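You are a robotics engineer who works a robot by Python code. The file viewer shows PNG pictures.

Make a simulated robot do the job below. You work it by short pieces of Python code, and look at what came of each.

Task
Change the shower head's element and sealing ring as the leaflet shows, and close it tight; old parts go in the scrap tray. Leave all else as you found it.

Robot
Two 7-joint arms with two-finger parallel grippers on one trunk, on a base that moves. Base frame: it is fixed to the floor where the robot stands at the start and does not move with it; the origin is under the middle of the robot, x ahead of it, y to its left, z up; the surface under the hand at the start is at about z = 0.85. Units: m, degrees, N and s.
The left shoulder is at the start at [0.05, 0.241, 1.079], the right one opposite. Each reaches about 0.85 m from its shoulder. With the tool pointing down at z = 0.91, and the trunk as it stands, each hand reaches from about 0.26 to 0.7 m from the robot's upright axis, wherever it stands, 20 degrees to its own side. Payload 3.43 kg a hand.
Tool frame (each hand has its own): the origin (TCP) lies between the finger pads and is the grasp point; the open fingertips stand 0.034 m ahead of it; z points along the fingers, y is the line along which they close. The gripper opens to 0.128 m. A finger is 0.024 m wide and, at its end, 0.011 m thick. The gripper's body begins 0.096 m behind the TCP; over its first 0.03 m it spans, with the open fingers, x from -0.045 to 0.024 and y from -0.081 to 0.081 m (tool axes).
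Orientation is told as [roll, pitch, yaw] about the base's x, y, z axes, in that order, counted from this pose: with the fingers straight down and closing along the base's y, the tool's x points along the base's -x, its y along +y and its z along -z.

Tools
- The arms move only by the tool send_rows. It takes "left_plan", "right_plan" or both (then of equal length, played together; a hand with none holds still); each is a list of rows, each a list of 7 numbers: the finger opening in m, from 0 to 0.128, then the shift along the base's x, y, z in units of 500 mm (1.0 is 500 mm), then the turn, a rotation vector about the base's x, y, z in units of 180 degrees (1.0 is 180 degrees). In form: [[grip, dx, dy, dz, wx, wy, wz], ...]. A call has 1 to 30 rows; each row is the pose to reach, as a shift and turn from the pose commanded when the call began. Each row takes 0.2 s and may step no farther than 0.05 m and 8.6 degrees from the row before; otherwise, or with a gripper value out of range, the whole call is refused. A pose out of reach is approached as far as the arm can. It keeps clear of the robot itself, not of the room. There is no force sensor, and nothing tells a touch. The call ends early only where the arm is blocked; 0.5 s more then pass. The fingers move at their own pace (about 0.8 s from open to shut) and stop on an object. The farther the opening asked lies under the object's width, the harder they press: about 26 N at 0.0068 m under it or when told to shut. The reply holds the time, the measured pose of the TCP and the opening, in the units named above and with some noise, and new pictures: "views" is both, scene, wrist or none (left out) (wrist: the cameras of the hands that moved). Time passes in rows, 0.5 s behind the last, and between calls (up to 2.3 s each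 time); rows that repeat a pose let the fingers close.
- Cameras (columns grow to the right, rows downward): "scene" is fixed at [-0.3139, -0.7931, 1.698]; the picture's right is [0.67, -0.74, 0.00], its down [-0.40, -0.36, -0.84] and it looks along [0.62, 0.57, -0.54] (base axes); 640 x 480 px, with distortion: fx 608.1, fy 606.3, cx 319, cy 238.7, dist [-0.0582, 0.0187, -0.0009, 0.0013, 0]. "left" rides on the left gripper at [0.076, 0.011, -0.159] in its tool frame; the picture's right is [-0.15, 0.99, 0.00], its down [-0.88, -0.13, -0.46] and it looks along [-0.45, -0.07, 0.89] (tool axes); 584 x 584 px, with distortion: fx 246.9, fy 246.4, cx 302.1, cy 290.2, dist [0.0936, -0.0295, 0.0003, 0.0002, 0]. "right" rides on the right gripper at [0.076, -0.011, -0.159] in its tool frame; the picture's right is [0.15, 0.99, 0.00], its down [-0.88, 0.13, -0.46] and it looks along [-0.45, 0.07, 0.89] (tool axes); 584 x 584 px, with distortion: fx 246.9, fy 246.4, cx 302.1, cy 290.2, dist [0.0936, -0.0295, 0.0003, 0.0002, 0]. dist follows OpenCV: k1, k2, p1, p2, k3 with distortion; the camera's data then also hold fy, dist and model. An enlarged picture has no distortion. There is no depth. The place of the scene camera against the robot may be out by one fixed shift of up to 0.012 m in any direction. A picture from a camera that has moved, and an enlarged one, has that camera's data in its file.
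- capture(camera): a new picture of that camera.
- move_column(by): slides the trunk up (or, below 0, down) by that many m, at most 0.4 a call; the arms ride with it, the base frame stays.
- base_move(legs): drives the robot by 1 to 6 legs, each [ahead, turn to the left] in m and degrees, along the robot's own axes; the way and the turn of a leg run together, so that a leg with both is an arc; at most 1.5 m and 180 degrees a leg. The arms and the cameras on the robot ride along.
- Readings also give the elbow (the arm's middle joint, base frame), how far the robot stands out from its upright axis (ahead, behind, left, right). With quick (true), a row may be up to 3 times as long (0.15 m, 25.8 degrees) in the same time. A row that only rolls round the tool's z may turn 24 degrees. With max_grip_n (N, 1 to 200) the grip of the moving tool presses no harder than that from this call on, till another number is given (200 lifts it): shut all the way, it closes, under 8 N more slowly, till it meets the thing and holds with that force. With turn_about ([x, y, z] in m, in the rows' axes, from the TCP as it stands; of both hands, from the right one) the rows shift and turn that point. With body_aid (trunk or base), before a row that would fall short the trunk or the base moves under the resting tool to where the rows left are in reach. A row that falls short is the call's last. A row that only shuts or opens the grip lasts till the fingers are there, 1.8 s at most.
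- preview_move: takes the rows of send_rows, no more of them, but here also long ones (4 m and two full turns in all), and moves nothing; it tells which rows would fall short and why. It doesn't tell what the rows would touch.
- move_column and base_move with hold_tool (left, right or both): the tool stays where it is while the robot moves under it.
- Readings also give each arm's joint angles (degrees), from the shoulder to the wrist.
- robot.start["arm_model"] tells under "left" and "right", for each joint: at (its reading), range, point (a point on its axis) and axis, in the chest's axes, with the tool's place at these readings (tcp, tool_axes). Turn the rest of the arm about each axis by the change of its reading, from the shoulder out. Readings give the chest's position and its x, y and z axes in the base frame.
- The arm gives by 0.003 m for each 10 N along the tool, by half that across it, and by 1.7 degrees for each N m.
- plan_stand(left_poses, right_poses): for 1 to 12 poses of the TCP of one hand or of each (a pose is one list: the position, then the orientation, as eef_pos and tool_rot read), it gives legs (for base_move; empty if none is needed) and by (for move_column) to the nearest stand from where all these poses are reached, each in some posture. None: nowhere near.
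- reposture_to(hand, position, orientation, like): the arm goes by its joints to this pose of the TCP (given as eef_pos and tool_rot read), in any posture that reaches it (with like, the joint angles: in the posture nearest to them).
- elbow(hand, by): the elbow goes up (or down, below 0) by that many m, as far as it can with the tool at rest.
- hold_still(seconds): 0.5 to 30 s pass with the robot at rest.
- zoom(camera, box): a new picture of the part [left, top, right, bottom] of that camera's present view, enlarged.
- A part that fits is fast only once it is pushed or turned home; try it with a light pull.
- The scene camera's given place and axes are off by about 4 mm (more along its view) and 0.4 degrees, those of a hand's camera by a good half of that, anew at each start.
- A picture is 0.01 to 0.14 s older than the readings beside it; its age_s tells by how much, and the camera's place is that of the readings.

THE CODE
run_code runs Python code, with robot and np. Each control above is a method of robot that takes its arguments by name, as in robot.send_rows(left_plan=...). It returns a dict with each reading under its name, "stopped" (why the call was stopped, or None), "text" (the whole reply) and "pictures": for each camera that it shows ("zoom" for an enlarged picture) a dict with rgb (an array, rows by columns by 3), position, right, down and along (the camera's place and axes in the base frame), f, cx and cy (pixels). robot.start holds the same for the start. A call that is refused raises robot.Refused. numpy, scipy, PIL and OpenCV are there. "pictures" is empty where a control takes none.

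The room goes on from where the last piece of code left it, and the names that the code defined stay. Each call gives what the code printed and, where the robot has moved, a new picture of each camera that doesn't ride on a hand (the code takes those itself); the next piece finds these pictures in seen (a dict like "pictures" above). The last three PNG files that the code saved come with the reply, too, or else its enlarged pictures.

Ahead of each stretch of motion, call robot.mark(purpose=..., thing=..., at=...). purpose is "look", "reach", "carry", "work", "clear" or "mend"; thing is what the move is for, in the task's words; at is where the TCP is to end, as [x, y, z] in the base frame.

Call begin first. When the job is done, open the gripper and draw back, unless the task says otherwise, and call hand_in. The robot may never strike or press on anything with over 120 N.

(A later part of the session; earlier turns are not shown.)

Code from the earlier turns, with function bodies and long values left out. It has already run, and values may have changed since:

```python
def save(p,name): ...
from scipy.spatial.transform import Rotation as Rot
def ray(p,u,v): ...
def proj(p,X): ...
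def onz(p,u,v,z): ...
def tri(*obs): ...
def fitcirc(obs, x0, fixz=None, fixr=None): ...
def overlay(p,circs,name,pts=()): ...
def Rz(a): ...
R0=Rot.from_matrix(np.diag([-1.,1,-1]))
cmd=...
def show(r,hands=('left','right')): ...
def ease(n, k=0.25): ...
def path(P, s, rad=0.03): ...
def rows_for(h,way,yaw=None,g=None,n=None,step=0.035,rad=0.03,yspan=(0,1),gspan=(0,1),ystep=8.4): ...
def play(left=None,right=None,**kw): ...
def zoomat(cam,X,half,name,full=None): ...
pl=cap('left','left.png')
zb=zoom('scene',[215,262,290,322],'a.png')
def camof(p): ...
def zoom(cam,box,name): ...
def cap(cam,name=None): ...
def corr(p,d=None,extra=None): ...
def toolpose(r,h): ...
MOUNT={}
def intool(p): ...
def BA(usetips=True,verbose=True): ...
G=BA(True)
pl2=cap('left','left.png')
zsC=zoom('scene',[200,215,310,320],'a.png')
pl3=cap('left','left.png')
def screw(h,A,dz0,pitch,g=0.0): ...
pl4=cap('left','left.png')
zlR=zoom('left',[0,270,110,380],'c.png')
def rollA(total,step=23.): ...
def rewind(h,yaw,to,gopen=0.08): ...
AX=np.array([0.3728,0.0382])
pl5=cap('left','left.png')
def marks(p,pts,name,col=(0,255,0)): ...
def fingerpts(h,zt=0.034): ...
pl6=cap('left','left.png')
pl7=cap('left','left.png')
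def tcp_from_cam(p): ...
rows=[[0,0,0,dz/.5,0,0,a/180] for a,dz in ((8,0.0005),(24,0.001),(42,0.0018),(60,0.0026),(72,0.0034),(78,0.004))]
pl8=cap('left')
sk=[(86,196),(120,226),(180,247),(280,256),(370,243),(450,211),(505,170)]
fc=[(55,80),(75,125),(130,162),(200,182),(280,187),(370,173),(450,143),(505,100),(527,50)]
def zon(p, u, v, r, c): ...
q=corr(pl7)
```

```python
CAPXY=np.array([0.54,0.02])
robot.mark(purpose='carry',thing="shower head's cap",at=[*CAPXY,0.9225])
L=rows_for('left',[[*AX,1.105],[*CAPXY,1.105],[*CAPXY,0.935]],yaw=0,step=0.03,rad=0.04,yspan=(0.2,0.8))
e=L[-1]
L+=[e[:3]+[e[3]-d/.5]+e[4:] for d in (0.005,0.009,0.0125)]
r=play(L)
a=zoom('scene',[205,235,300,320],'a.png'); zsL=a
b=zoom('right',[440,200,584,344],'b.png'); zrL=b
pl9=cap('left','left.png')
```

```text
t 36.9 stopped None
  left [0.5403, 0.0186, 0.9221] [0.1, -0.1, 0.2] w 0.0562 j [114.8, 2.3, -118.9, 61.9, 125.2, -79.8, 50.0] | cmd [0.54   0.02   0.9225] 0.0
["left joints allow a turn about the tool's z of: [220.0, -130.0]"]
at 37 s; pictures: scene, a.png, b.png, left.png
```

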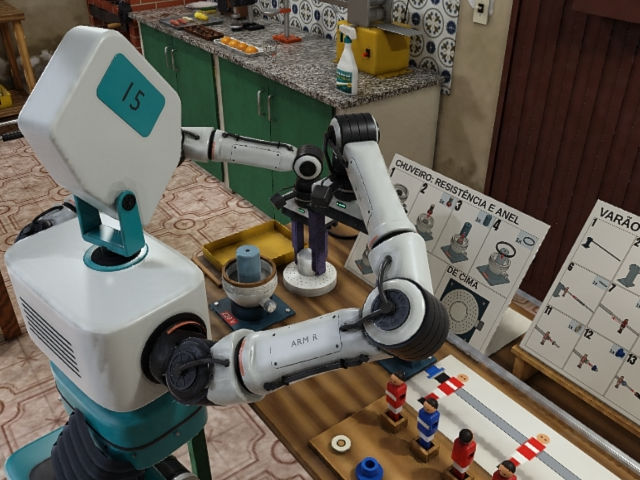

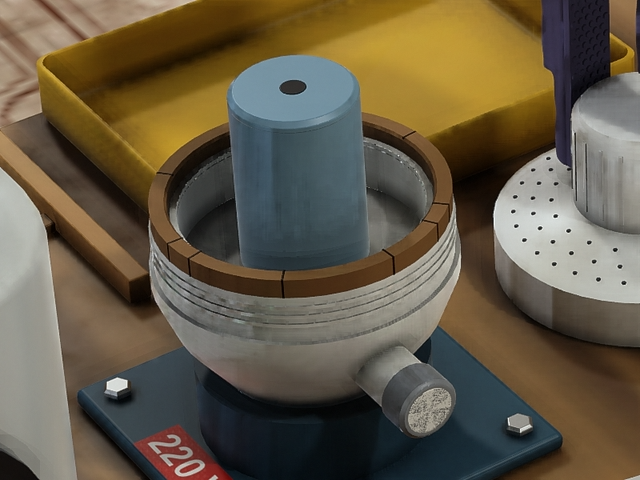

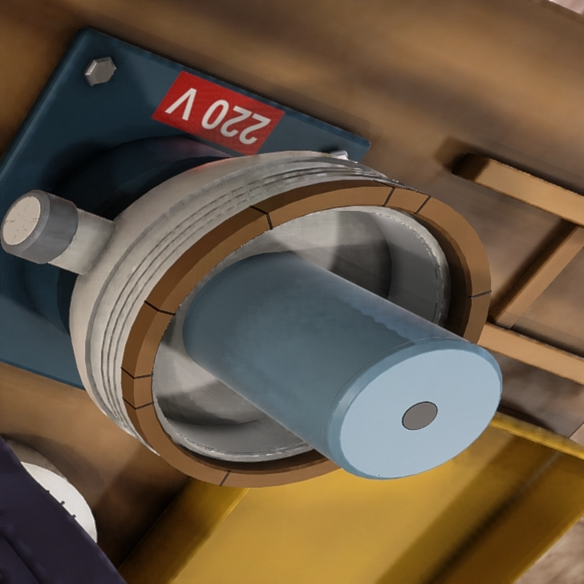

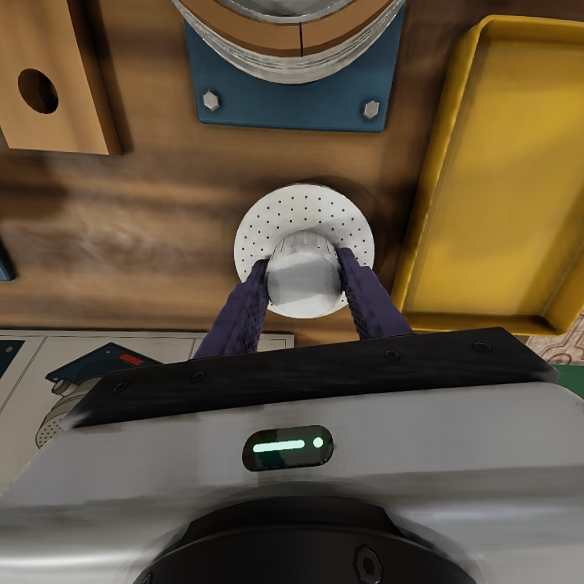

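```python
S=corr(zsL); Rr_=corr(zrL); L9=corr(pl9)
ro_s=[(149,200),(160,165),(190,137),(225,121),(370,114),(415,131),(445,160),(453,188),(448,204),(425,221),(391,252),(340,267),(283,272),(230,265),(189,258),(168,243),(155,222)]
ro_s=[(149,200),(160,165),(190,137),(225,121),(370,114),(415,131),(445,160),(453,188),(448,205),(393,257),(283,281),(189,260),(168,243)]
ri_s=[(166,197),(180,166),(225,136),(408,139),(436,180),(433,203),(389,250),(283,271),(200,252),(182,237)]
ro_r=[(267,214),(392,188),(430,197),(475,235),(492,291),(228,472-0),(135,407),(135,377),(158,310)]
ro_r=[(267,214),(392,188),(430,197),(475,235),(492,291),(221,484),(160,460),(136,407),(135,377),(158,310)]
ri_r=[(272,229),(387,205),(416,213),(470,296),(228,471),(152,403),(151,376),(173,315)]
print('ring outer',fitcirc([(S,ro_s),(Rr_,ro_r)],[.373,.038,.96,.056]))
print('ring inner',fitcirc([(S,ri_s),(Rr_,ri_r)],[.373,.038,.96,.05]))
print('cracks',tri((S,283,281),(Rr_,158,310)),tri((S,189,260),(Rr_,267,214)),tri((S,393,257),(Rr_,135,377)))
print('sleeve top',tri((S,292,87),(Rr_,420,415)))
print('sleeve',fitcirc([(S,[(232,92),(255,65),(295,56),(335,63),(355,88),(335,112),(292,121),(250,113)]),(Rr_,[(339,440),(365,385),(420,354),(470,352),(499,385),(480,435),(420,472),(370,476)])],[.373,.038,1.0,.022]))
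a=zoom('scene',[275,255,345,305],'a.png')
b=zoom('left',[170,0,420,250],'b.png'); zlF=b
c=zoom('scene',[218,255,282,303],'c.png'); zsM=c
```

```text
ring outer (array([0.3739, 0.0393, 0.9601, 0.0576]), 0.00064)
ring inner (array([0.3733, 0.0377, 0.9606, 0.0511]), 0.00037)
cracks (array([0.3842, 0.0473, 0.8986]), [0.0151, 0.0151]) (array([0.3321, 0.0387, 0.9384]), [0.0156, 0.0156]) (array([0.4118, 0.0273, 0.9124]), [0.0036, 0.0036])
sleeve top (array([0.3732, 0.0386, 1.0071]), [0.0004, 0.0004])
sleeve (array([0.3734, 0.0377, 1.0072, 0.0225]), 0.00034)
at 37 s; pictures: a.png, b.png, c.png
```

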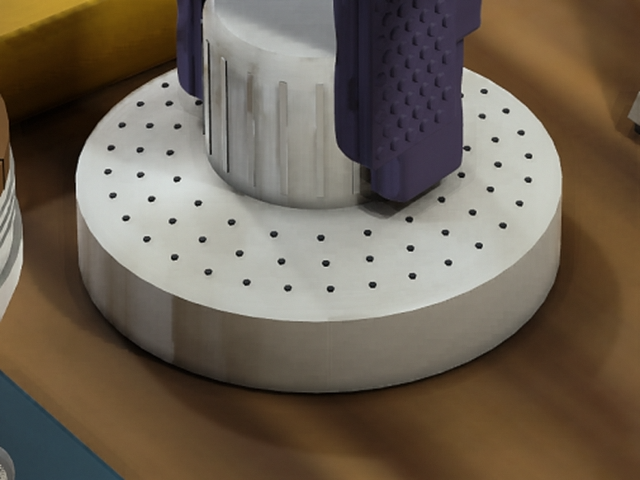

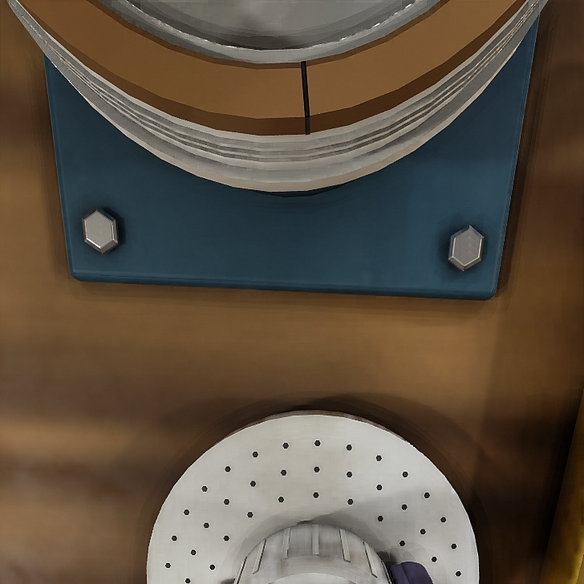

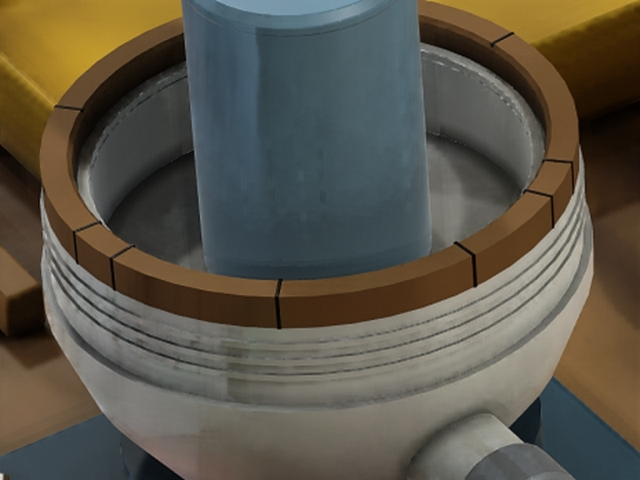

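```python
AX=np.array([0.3732,0.0382])
print(zon(zsM,280,295,.0573,AX),zon(zsM,279,328,.0573,AX),zon(zsM,474,259,.0573,AX),zon(zsM,477,287,.0573,AX))
robot.mark(purpose='clear',thing="shower head's cap",at=[*CAPXY,0.98])
r=play([[0.08,0,0,0,0,0,0]])
robot.mark(purpose='reach',thing="old sealing ring",at=[*AX,0.988])
L=rows_for('left',[[*CAPXY,1.07],[*AX,1.07],[*AX,1.003]],yaw=-60,g=0.128,rad=0.045,yspan=(0.2,0.85),gspan=(0.2,0.6))
r=play(L)
pl10=cap('left','left.png')
zlG=zoom('left',[200,160,410,370],'b.png')
zsN=zoom('scene',[205,235,300,320],'a.png')
```

```text
[ 0.3305 -0.      0.9615] [0.33   0.0006 0.9531] [ 0.3673 -0.0188  0.9601] [ 0.3677 -0.0188  0.9527]
t 37.4 stopped None
  left [0.5403, 0.0186, 0.922] [0.0, -0.1, 0.2] w 0.0801 j [114.7, 2.3, -118.9, 61.9, 125.2, -79.8, 50.0] | cmd [0.54   0.02   0.9225] 0.0
["left joints allow a turn about the tool's z of: [220.0, -130.0]"]
t 40.4 stopped None
  left [0.374, 0.0374, 1.0017] [0.1, 0.0, -60.0] w 0.128 j [128.3, 19.2, -103.7, 102.3, 125.2, -83.5, 16.4] | cmd [0.3732 0.0382 1.003 ] -60.0
["left joints allow a turn about the tool's z of: [200.0, -180.0]"]
at 40 s; pictures: scene, left.png, b.png, a.png
```

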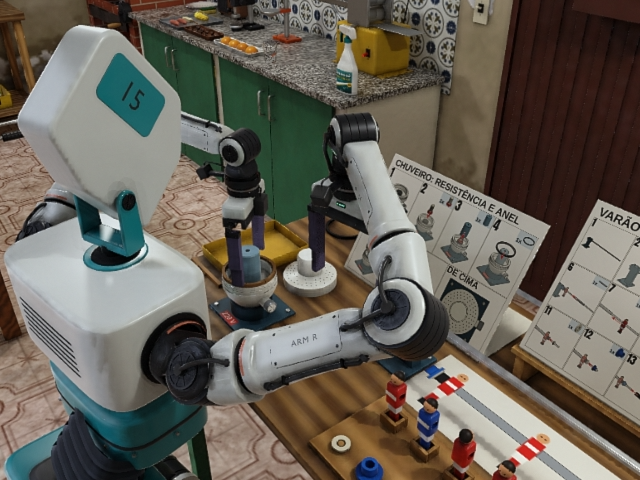

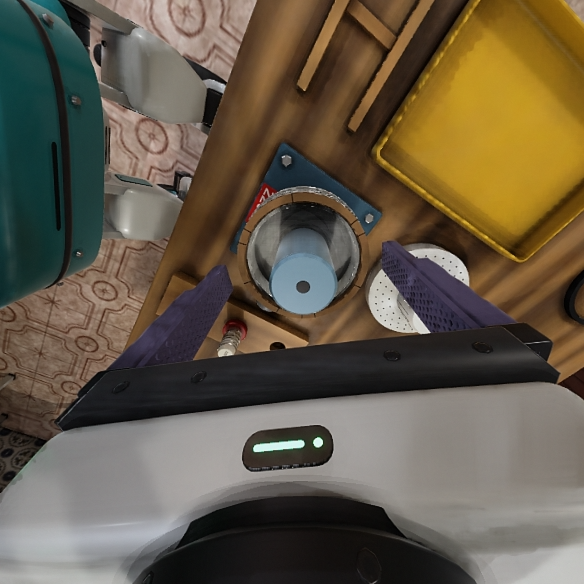

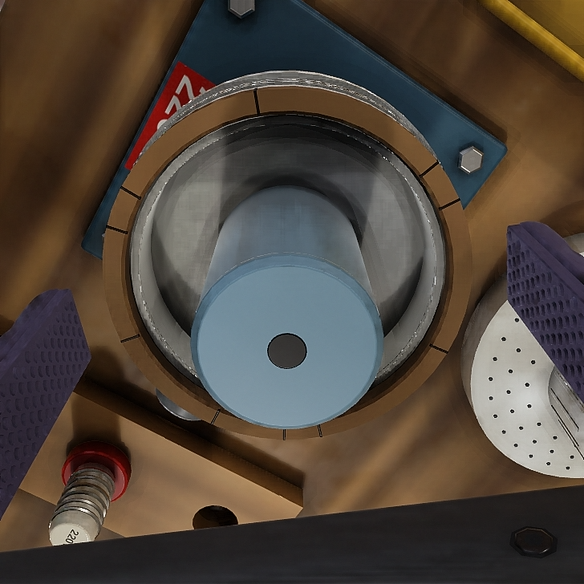

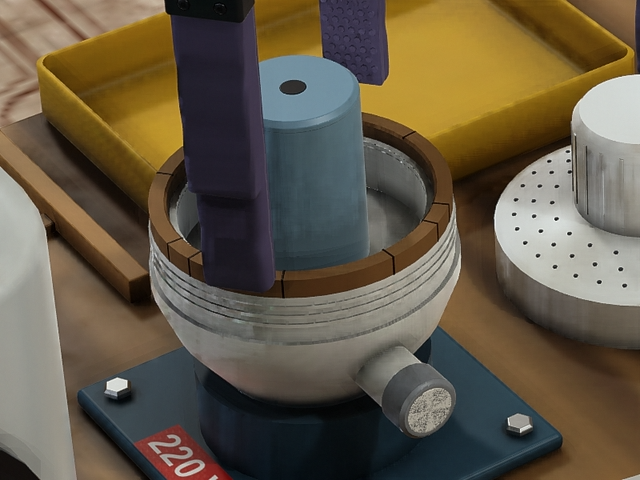

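```python
q=corr(zlG)
print(fitcirc([(q,[(104,270),(122,187),(180,120),(256,89),(340,94),(437,164),(460,200),(472,265),(447,352),(390,408),(322,436),(285,439),(214,421),(120,341)])],[.373,.038,.96,.057],fixz=.9607))
print(onz(q,287,351,1.0071))
L=rows_for('left',[[*AX,0.988]],n=4)
e=L[-1]; L+=[e,[0.0]+e[1:]]
r=play(L)
zlH=zoom('left',[200,160,410,370],'b.png')
zsO=zoom('scene',[218,255,282,303],'a.png')
zrM=zoom('right',[440,200,584,344],'c.png')
```

```text
(array([0.3744, 0.0402, 0.9607, 0.0567]), 0.00043)
[0.3744 0.04   1.0071]
t 42.5 stopped None
  left [0.3719, 0.0385, 0.9881] [0.0, 0.0, -60.0] w 0.1136 j [127.0, 19.4, -104.4, 103.9, 123.7, -81.9, 17.4] | cmd [0.3732 0.0382 0.988 ] -60.0
["left joints allow a turn about the tool's z of: [200.0, -180.0]"]
at 43 s; pictures: scene, b.png, a.png, c.png
```

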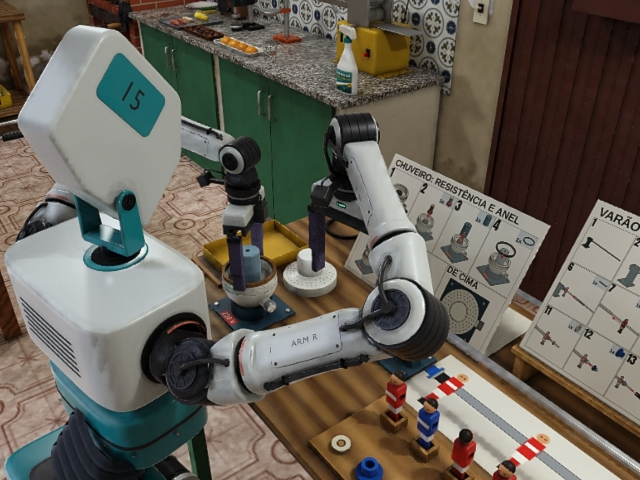

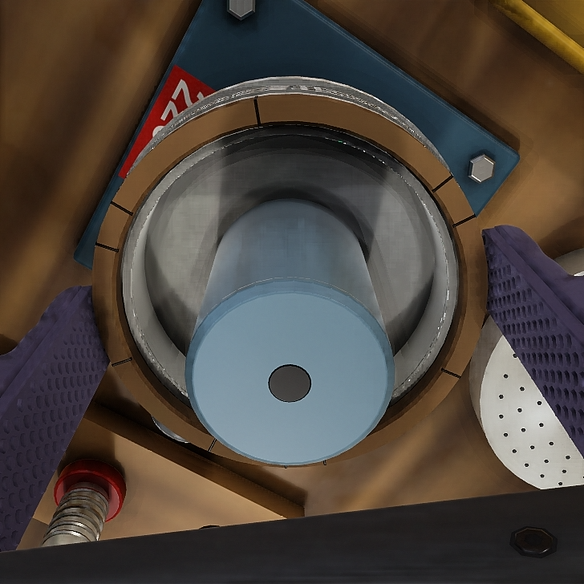

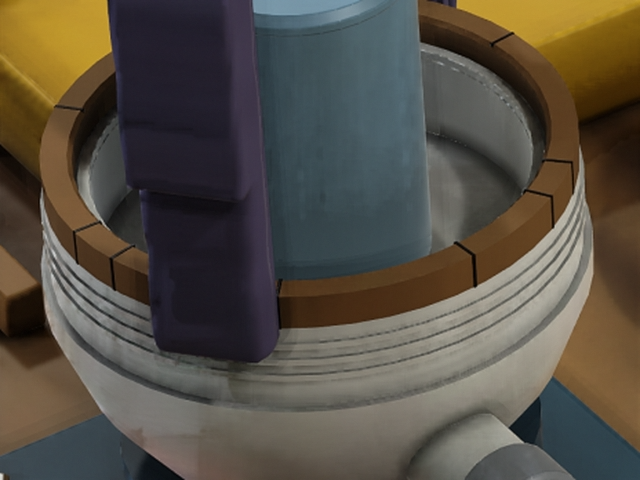

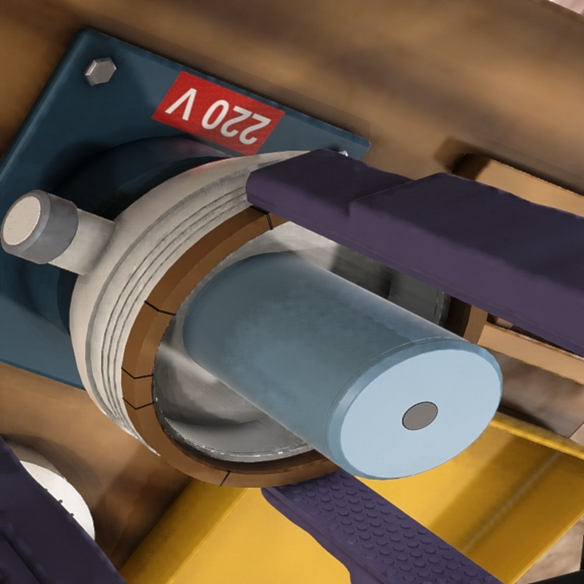

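```python
print('tray NR',tri((corr(pl7),382,172),(corr(pl10),373,152),(corr(pl9),484,18)))
print('tray FR',tri((corr(pl7),485,293),(corr(pl10),521,260),(corr(pl4),137,316),(corr(zsC),562,135)))
print('tray NL',tri((corr(pl7),536,28),(corr(zsC),81,142)))
print('tray FL',tri((corr(pl2),39,298),(corr(zsC),408,23)))
robot.mark(purpose='carry',thing="old sealing ring",at=[0.565,0.19,0.889])
rows=[[0,0,0,d/.5,0,0,0] for d in (0.002,0.006,0.014,0.026,0.042,0.058,0.07)]
r=play(rows)
zlI=zoom('left',[200,160,410,370],'b.png')
zsP=zoom('scene',[205,215,300,300],'a.png')
```

```text
tray NR (array([0.4094, 0.1436, 0.8736]), [0.0018, 0.0011, 0.0016])
tray FR (array([0.6242, 0.1049, 0.8748]), [0.0007, 0.0008, 0.0015, 0.0016])
tray NL (array([0.4433, 0.2967, 0.8741]), [0.0009, 0.0009])
tray FL (array([0.6438, 0.2435, 0.8848]), [0.0011, 0.0011])
t 44.3 stopped None
  left [0.3742, 0.0373, 1.0572] [0.0, -0.1, -60.0] w 0.1126 j [131.7, 18.7, -99.8, 96.0, 129.4, -90.9, 14.0] | cmd [0.3732 0.0382 1.058 ] -60.0
["left joints allow a turn about the tool's z of: [200.0, -180.0]"]
at 44 s; pictures: scene, b.png, a.png
```

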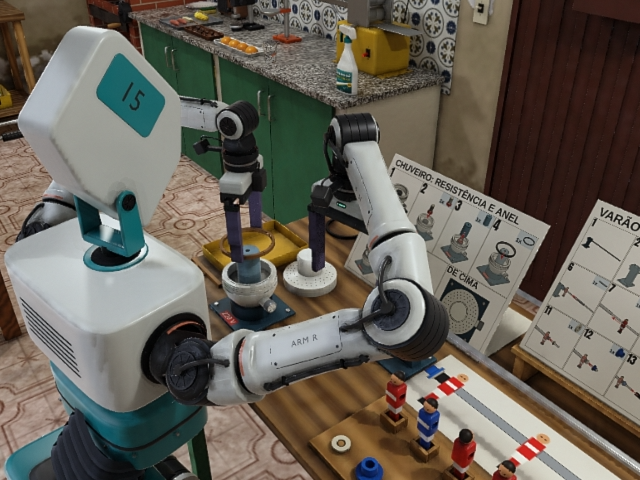

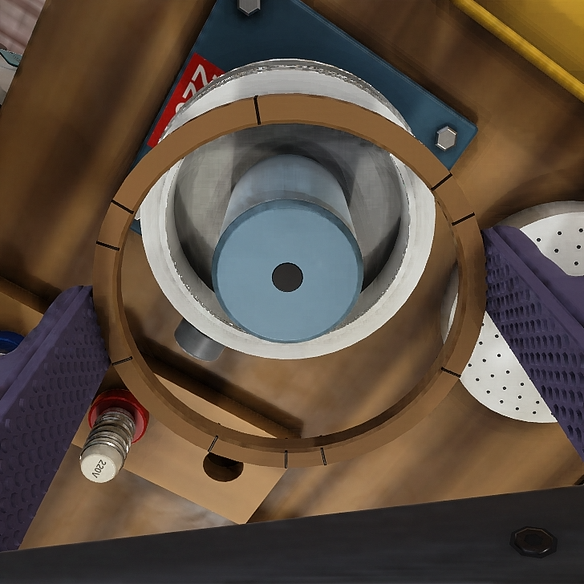

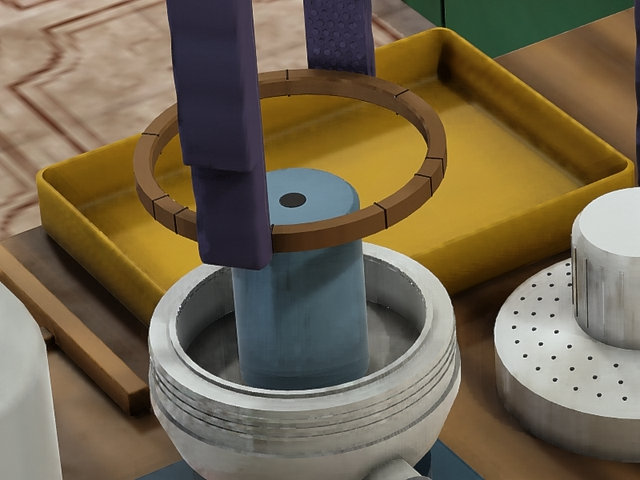

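```python
T1=np.array([0.5576,0.1966])
robot.mark(purpose='carry',thing="old sealing ring",at=[*T1,0.89])
L=rows_for('left',[[*T1,1.05],[*T1,0.90]],yaw=-100.2,n=15,rad=0.08,yspan=(0.1,0.7))
e=L[-1]; L+=[e[:3]+[e[3]-d/.5]+e[4:] for d in (0.006,0.010)]
Rr=[[0.128,0,0,0,0,0,0]]*2+rows_for('right',[[*AX,1.10],[*AX,1.035]],g=0.075,n=15,rad=0.05)
r=play(L,Rr)
pl11=cap('left','left.png'); pr11=cap('right')
zrN=zoom('right',[215,160,395,340],'b.png')
zsQ=zoom('scene',[205,205,325,305],'a.png')
```

```text
t 48.2 stopped None
  left [0.5589, 0.195, 0.8903] [-0.4, 0.0, -100.1] w 0.1126 j [105.2, 29.4, -107.2, 73.1, 105.6, -85.2, -59.1] | cmd [0.5576 0.1966 0.89  ] -100.2
  right [0.3708, 0.0393, 1.0354] [0.0, 0.3, -0.1] w 0.0747 j [129.6, 5.4, -100.7, 87.8, -50.1, 86.6, -102.5] | cmd [0.3732 0.0382 1.035 ] 0.0
["left joints allow a turn about the tool's z of: [110.0, -240.0]", "right joints allow a turn about the tool's z of: [230.0, -80.0]"]
at 48 s; pictures: scene, left.png, b.png, a.png
```

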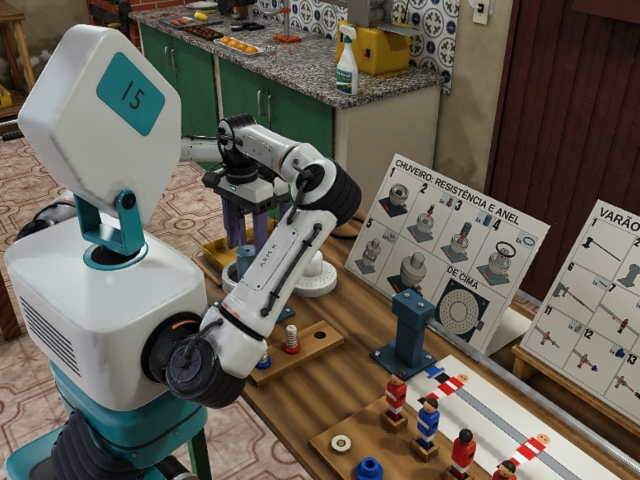

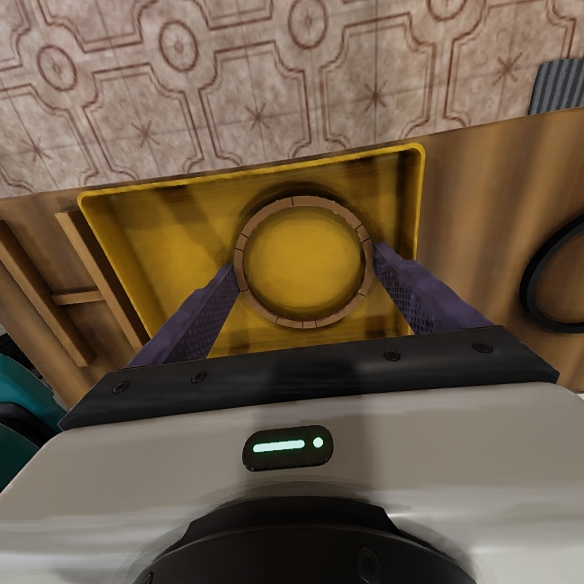

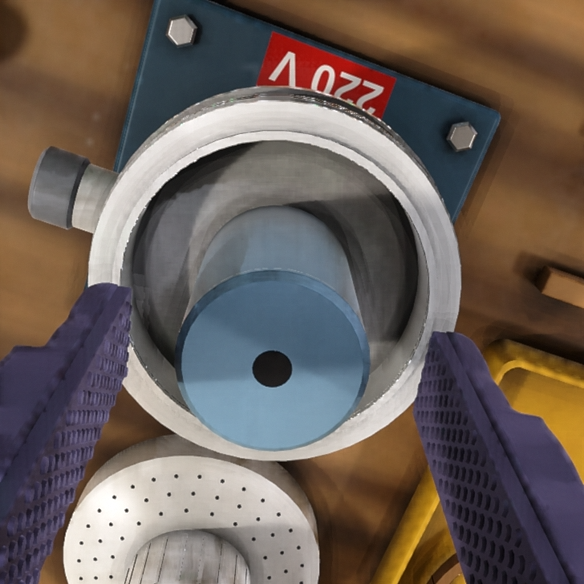

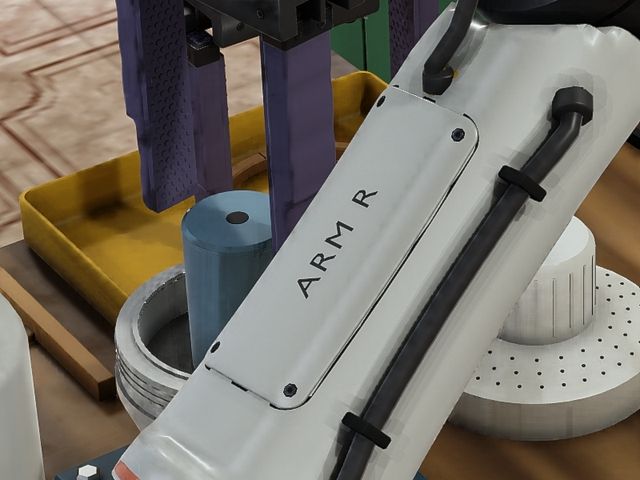

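```python
def ctool(p): return corr(intool(p))
def tool_on(p,u,v,zt):
    o,d=ray(ctool(p),u,v); return o+d*(zt-o[2])/d[2]
print('sleeve top in right tool',tool_on(zrN,272,369,1.035-1.0071), onz(corr(zrN),272,369,1.0071), tcp_from_cam(pr11))
zlJ=zoom('left',[484,200,584,340],'c.png')
```

```text
sleeve top in right tool [-0.0017 -0.0012  0.0279] [0.3724 0.0375 1.0071] (array([0.3711, 0.0387, 1.0344]), array([ 0.0184,  0.2772, -0.3237]))
at 48 s; pictures: c.png
```

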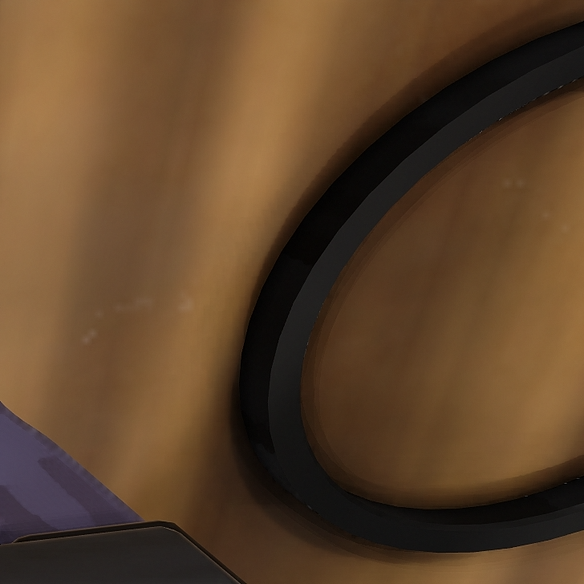

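```python
SL=np.array([0.3746,0.0373])
robot.mark(purpose='clear',thing="old sealing ring",at=[0.52,0.21,1.02])
r=play([[0.124,0,0,0,0,0,0]])
robot.mark(purpose='reach',thing="sleeve over the element",at=[*SL,1.005])
L=rows_for('left',[[*T1,0.96],[0.50,0.23,1.04]],n=8,rad=0.04)
Rr=rows_for('right',[[*SL,1.005]],n=6); Rr+=[Rr[-1]]*2
r=play(L,Rr)
r=play(right=[[0,0,0,0,0,0,0]])
zrO=zoom('right',[215,160,395,340],'b.png')
```

```text
t 48.9 stopped None
  left [0.559, 0.195, 0.8903] [-0.4, 0.0, -100.0] w 0.1234 j [105.2, 29.4, -107.2, 73.0, 105.6, -85.2, -59.1] | cmd [0.5576 0.1966 0.89  ] -100.2
["left joints allow a turn about the tool's z of: [110.0, -240.0]"]
t 51.0 stopped None
  left [0.5003, 0.2302, 1.0407] [-0.1, 0.0, -100.0] w 0.1234 j [121.2, 37.5, -102.1, 80.5, 113.1, -101.4, -57.5] | cmd [0.5  0.23 1.04] -100.2
  right [0.3738, 0.0387, 1.0051] [0.1, 0.3, -0.1] w 0.0747 j [128.1, 5.5, -103.4, 90.7, -51.5, 82.4, -101.9] | cmd [0.3746 0.0373 1.005 ] 0.0
["left joints allow a turn about the tool's z of: [110.0, -240.0]", "right joints allow a turn about the tool's z of: [220.0, -80.0]"]
t 52.3 stopped None
  right [0.3738, 0.039, 1.0052] [0.1, 0.3, -0.1] w 0.0472 j [128.1, 5.5, -103.4, 90.7, -51.5, 82.4, -101.9] | cmd [0.3746 0.0373 1.005 ] 0.0
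["right joints allow a turn about the tool's z of: [220.0, -80.0]"]
at 52 s; pictures: scene, b.png
```

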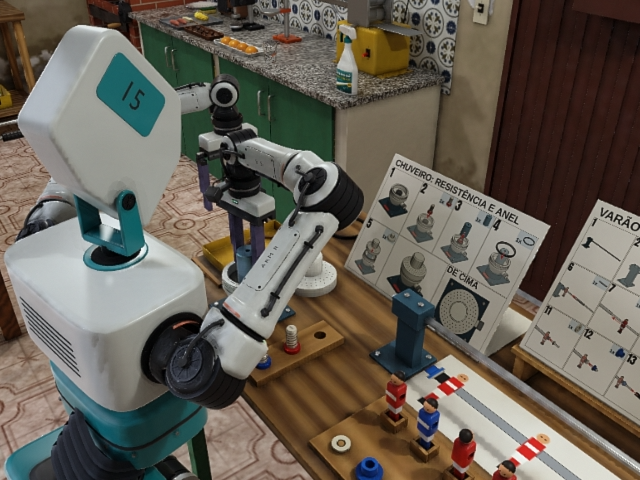

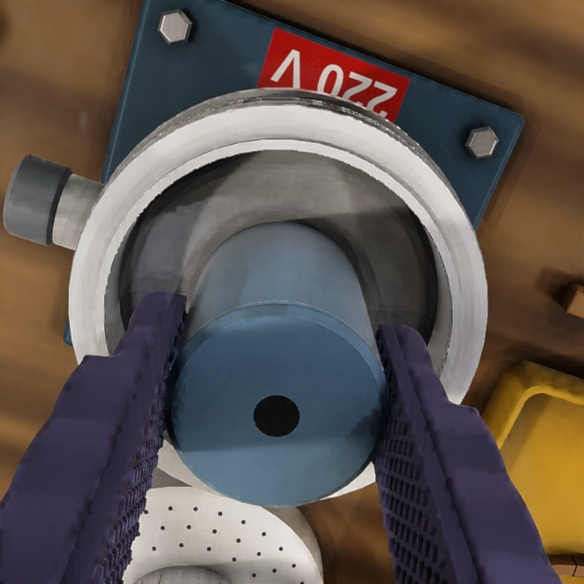

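```python
robot.mark(purpose='carry',thing="sleeve over the element",at=[0.36,-0.27,1.10])
r=play(right=[[0,0,0,d/.5,0,0,0] for d in (0.002,0.005,0.009,0.014,0.02)])
zrP=zoom('right',[215,160,395,340],'b.png')
```

```text
t 53.7 stopped None
  right [0.3755, 0.0375, 1.0245] [0.1, 0.3, -0.1] w 0.0472 j [129.2, 5.5, -101.9, 88.3, -50.4, 85.3, -102.9] | cmd [0.3746 0.0373 1.025 ] 0.0
["right joints allow a turn about the tool's z of: [230.0, -80.0]"]
at 54 s; pictures: scene, b.png
```

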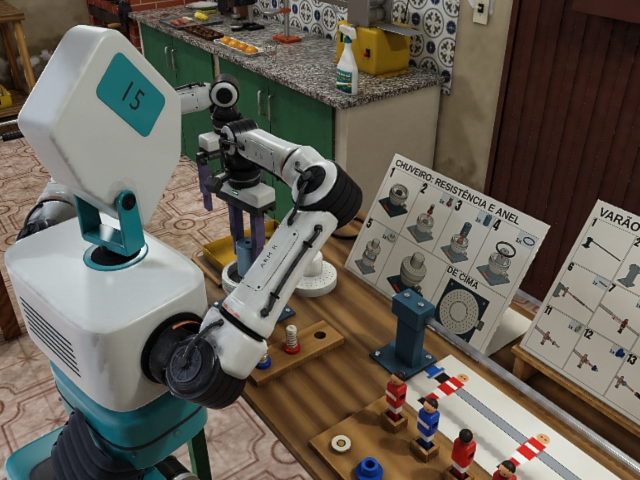

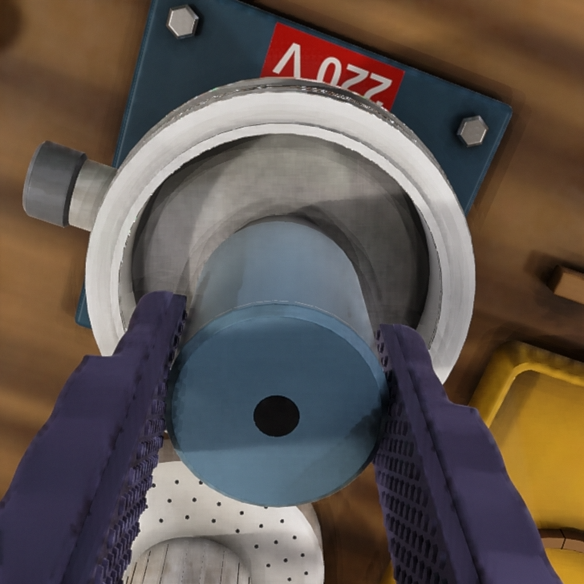

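```python
o,d=ray(ctool(zrP),283,222)
c0=tool_on(zrP,276,415,1.005-1.0071); print('sleeve top centre in tool',c0)
oc=o[:2]-c0[:2]; a_=d[:2]@d[:2]; b_=2*oc@d[:2]; cc=oc@oc-.024**2; t=(-b_-np.sqrt(b_*b_-4*a_*cc))/(2*a_); print('sleeve bottom in tool',o+t*d)
```

```text
sleeve top centre in tool [ 0.0007 -0.0003 -0.0021]
sleeve bottom in tool [ 0.0246 -0.0024  0.0714]
at 54 s; pictures: none, as the robot has not moved
```

```python
PARK=np.array([0.34,-0.31,1.11])
robot.mark(purpose='carry',thing="sleeve over the element",at=list(PARK))
Rr=[[0,0,0,d/.5,0,0,0] for d in (0.008,0.022,0.04,0.058,0.072)]
s=ease(12); pts,_=path([[*SL,1.097],[*SL,1.115],PARK],s,0.02)
Rr+=[[0,*((p-cmd['right']['p'])/.5),0,0,20*si/180] for p,si in zip(pts,s)]
L=[[0.124,0,0,0,0,0,0]]*9+rows_for('left',[[*AX,1.07],[*AX,1.05]],g=0.055,n=10,rad=0.04)
r=play(L,Rr)
pl12=cap('left','left.png'); pr12=cap('right')
zlK=zoom('left',[250,190,360,300],'b.png')
zsS=zoom('scene',[212,240,288,300],'a.png')
```

```text
t 57.9 stopped None
  left [0.3739, 0.0369, 1.0486] [-0.3, 0.0, -100.0] w 0.0549 j [127.4, 19.3, -95.9, 96.7, 126.1, -92.9, -23.4] | cmd [0.3732 0.0382 1.05  ] -100.2
  right [0.3411, -0.309, 1.1094] [0.2, 0.3, 19.8] w 0.0472 j [141.4, 60.9, -101.4, 105.3, -55.3, 115.5, -149.9] | cmd [ 0.34 -0.31  1.11] 20.0
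["left joints allow a turn about the tool's z of: [160.0, -220.0]", "right joints allow a turn about the tool's z of: [330.0, -20.0]"]
at 58 s; pictures: scene, left.png, b.png, a.png
```

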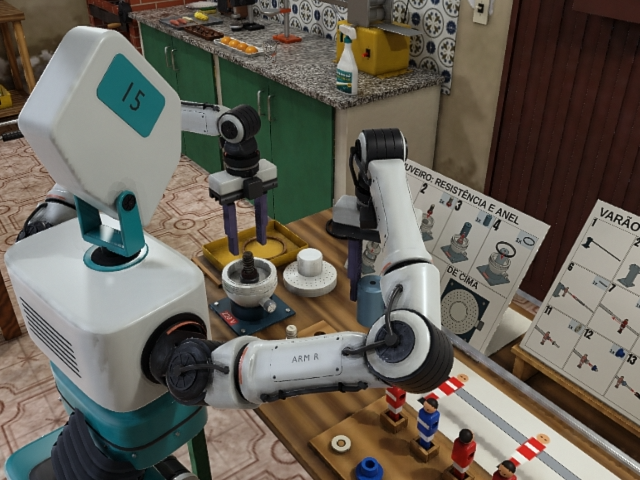

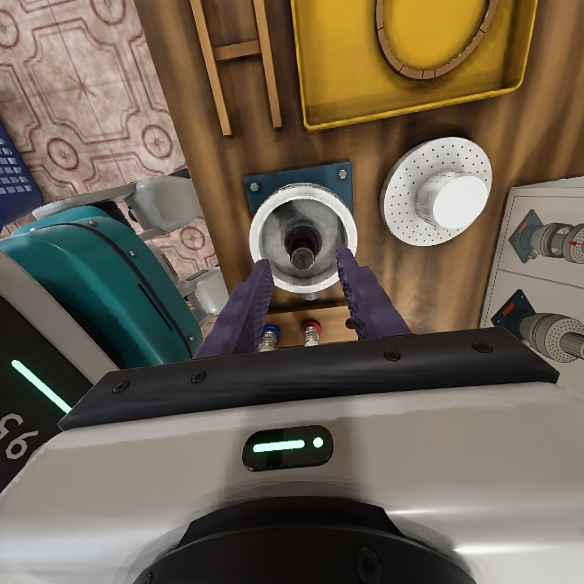

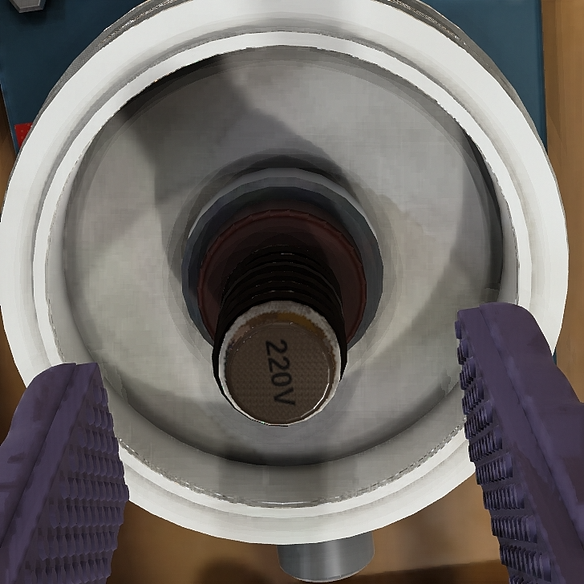

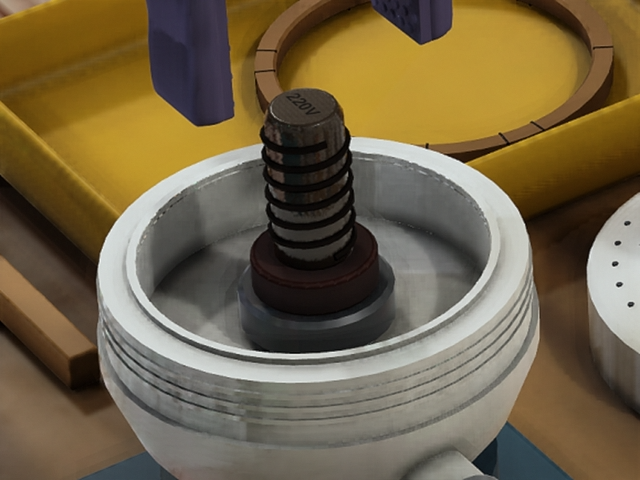

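```python
print('old top',tri((corr(zlK),278,371),(corr(zsS),303,105)))
zlL=zoom('left',[282,238,322,278],'a.png')
zrQ=zoomat('right',[.3732,.038,.97],45,'b.png',corr(pr12))
zrR=zoomat('right',[.3317,-.1276,.90],30,'c.png',corr(pr12))
```

```text
old top (array([0.3726, 0.0389, 1.0006]), [0.0009, 0.0009])
at 58 s; pictures: a.png, b.png, c.png
```

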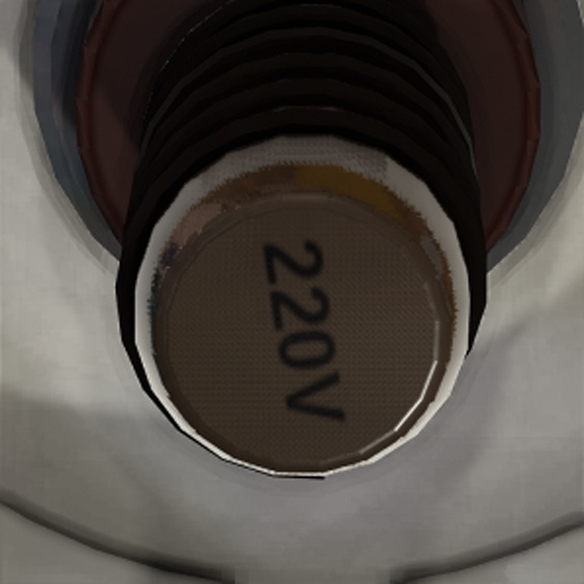

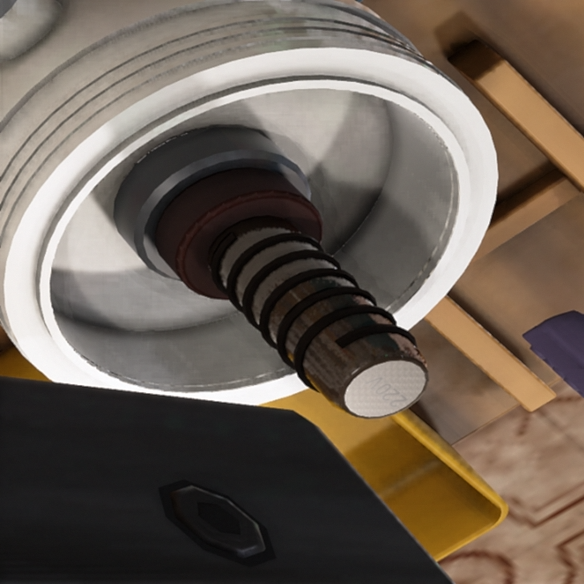

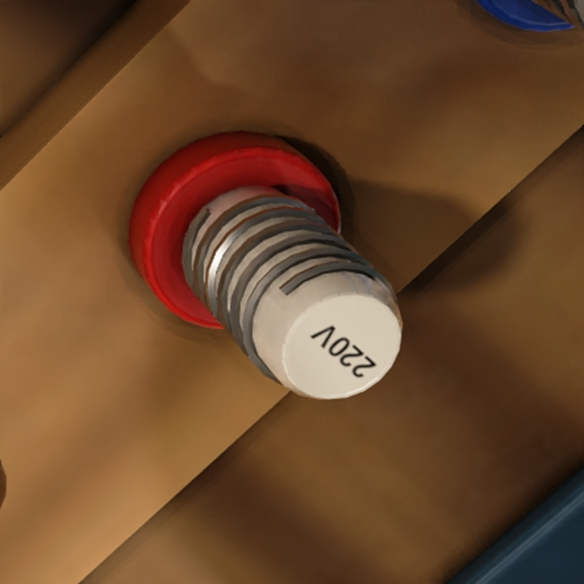

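```python
def az(p,a,b,z):
    A=onz(corr(p),*a,z); B=onz(corr(p),*b,z); return round(float(np.degrees(np.arctan2(B[1]-A[1],B[0]-A[0]))),1)
print('old',az(zlL,(264,245),(288,404),1.0006),az(zlL,(317,252),(344,418),1.0006))
print('new',az(zrR,(362,378),(311,336),.919),az(zrR,(375,364),(332,326),.919), onz(corr(zrR),342,346,.919))
print('plate',np.degrees(np.arctan2(*(G['bNR']-G['bNL'])[[1,0]])),'rack',np.degrees(np.arctan2(*(G['red']-G['blue'])[[1,0]]))-90)
print('old top in left tool',tool_on(zlL,297,336,1.05-1.0006))
robot.mark(purpose='reach',thing="old element",at=[*AX,1.002])
L=rows_for('left',[[*AX,1.002]],g=0.045,n=6); e=L[-1]; L+=[e,[0.0]+e[1:]]
r=play(L)
zlM=zoom('left',[250,215,360,325],'b.png')
zsT=zoom('scene',[212,240,288,300],'a.png')
```

```text
old -100.5 -99.5
new -99.4 -101.0 [ 0.3321 -0.1276  0.919 ]
plate -100.64061436616942 rack -101.2405806065022
old top in left tool [-0.0002 -0.0018  0.0494]
t 60.5 stopped None
  left [0.3735, 0.0386, 1.0017] [-0.5, -0.1, -100.0] w 0.0197 j [124.0, 20.1, -99.1, 102.2, 122.1, -87.0, -21.3] | cmd [0.3732 0.0382 1.002 ] -100.2
["left joints allow a turn about the tool's z of: [160.0, -220.0]"]
at 61 s; pictures: scene, b.png, a.png
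```

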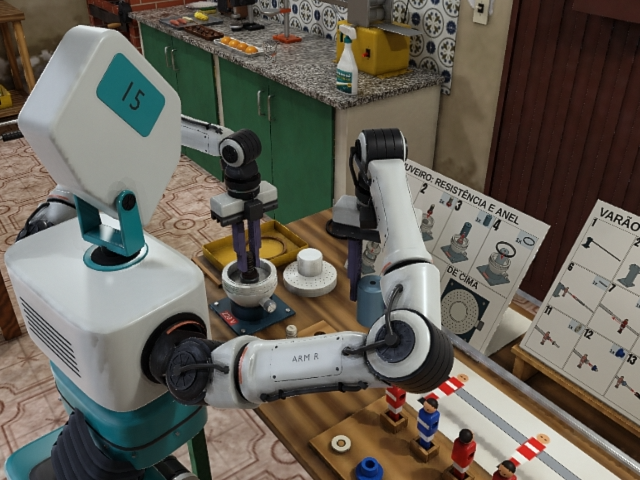

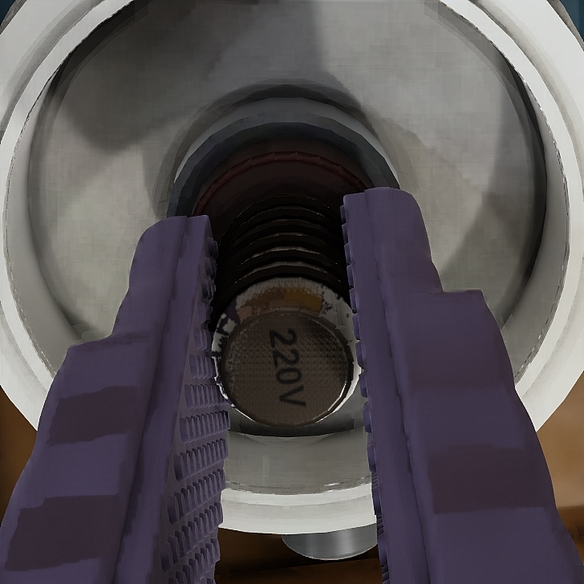

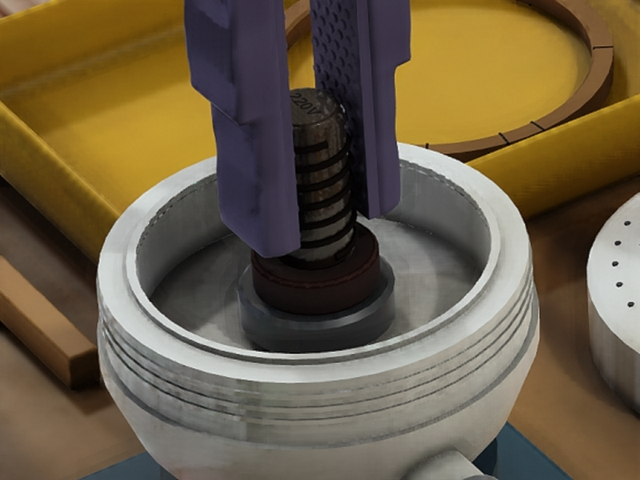

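```python
robot.mark(purpose='work',thing="old element",at=[*AX,1.03])
r=play([[0,0,0,d/.5,0,0,0] for d in (0.002,0.005,0.008,0.012,0.017,0.023,0.03)])
zlN=zoom('left',[250,215,360,325],'b.png')
zsU=zoom('scene',[212,240,288,300],'a.png')
zrS=zoomat('right',[.3732,.038,.97],45,'c.png',corr(pr12))
```

```text
t 62.4 stopped None
  left [0.3729, 0.0379, 1.0313] [-0.2, -0.1, -99.8] w 0.0197 j [125.7, 19.7, -96.6, 98.9, 124.3, -90.9, -22.4] | cmd [0.3732 0.0382 1.032 ] -100.2
["left joints allow a turn about the tool's z of: [160.0, -220.0]"]
at 62 s; pictures: scene, b.png, a.png, c.png
```

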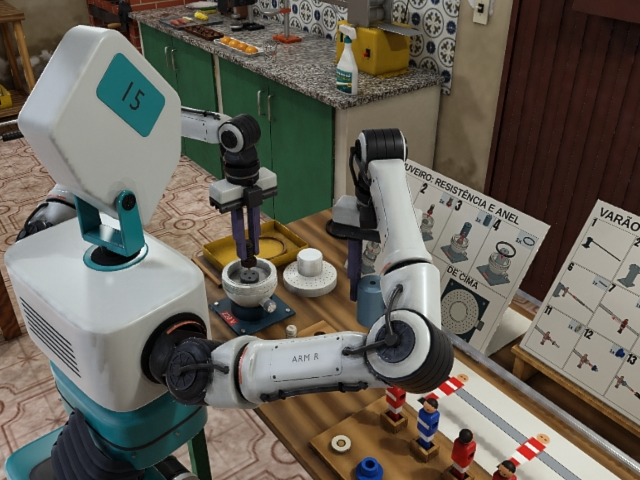

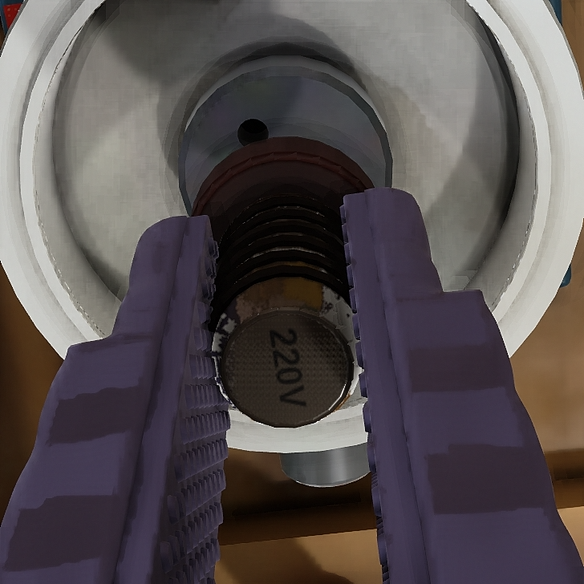

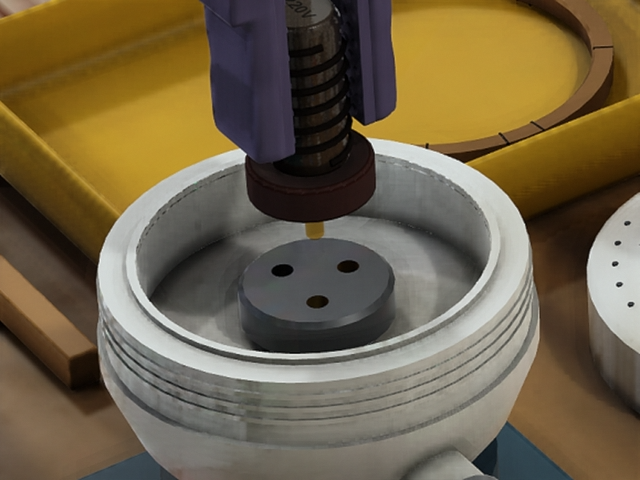

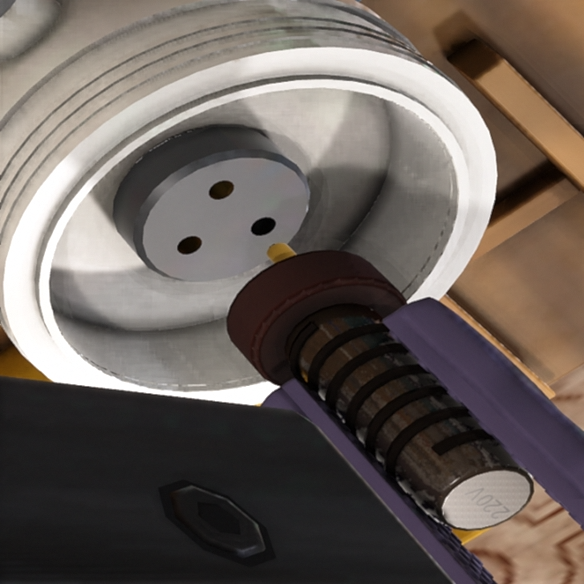

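```python
holes=[tri((corr(zsU),*a),(corr(zrS),*b)) for a,b in (((282,270),(263,226)),((317,301),(221,189)),((348,266),(189,245)))]
print(holes, np.mean([h[0] for h in holes],0))
print('pin tip',tri((corr(zsU),315,236),(corr(zrS),274,250)))
T2=np.array([0.533,0.201])-0.058*np.array([0.984,-0.177])
robot.mark(purpose='carry',thing="old element",at=[*T2,0.924])
L=rows_for('left',[[*AX,1.06],[*T2,1.06],[*T2,0.935]],step=0.03,rad=0.05)
e=L[-1]; L+=[e[:3]+[e[3]-d/.5]+e[4:] for d in (0.005,0.008,0.0105)]
r=play(L)
pl13=cap('left','left.png')
zsV=zoomat('scene',[*T2,.88],24,'a.png',corr(cap('scene')))
```

```text
[(array([0.3723, 0.0509, 0.9422]), [0.0001, 0.0001]), (array([0.3687, 0.0328, 0.9425]), [0.0002, 0.0002]), (array([0.3855, 0.0391, 0.9423]), [0.0001, 0.0001])] [0.3755 0.0409 0.9423]
pin tip (array([0.3699, 0.0332, 0.9631]), [0.0, 0.0])
t 66.1 stopped None
  left [0.4762, 0.211, 0.9225] [0.0, 0.1, -99.9] w 0.0197 j [112.8, 42.1, -106.4, 97.0, 106.4, -87.5, -47.9] | cmd [0.4759 0.2113 0.9245] -100.2
["left joints allow a turn about the tool's z of: [120.0, -230.0]"]
at 66 s; pictures: scene, left.png, a.png
```

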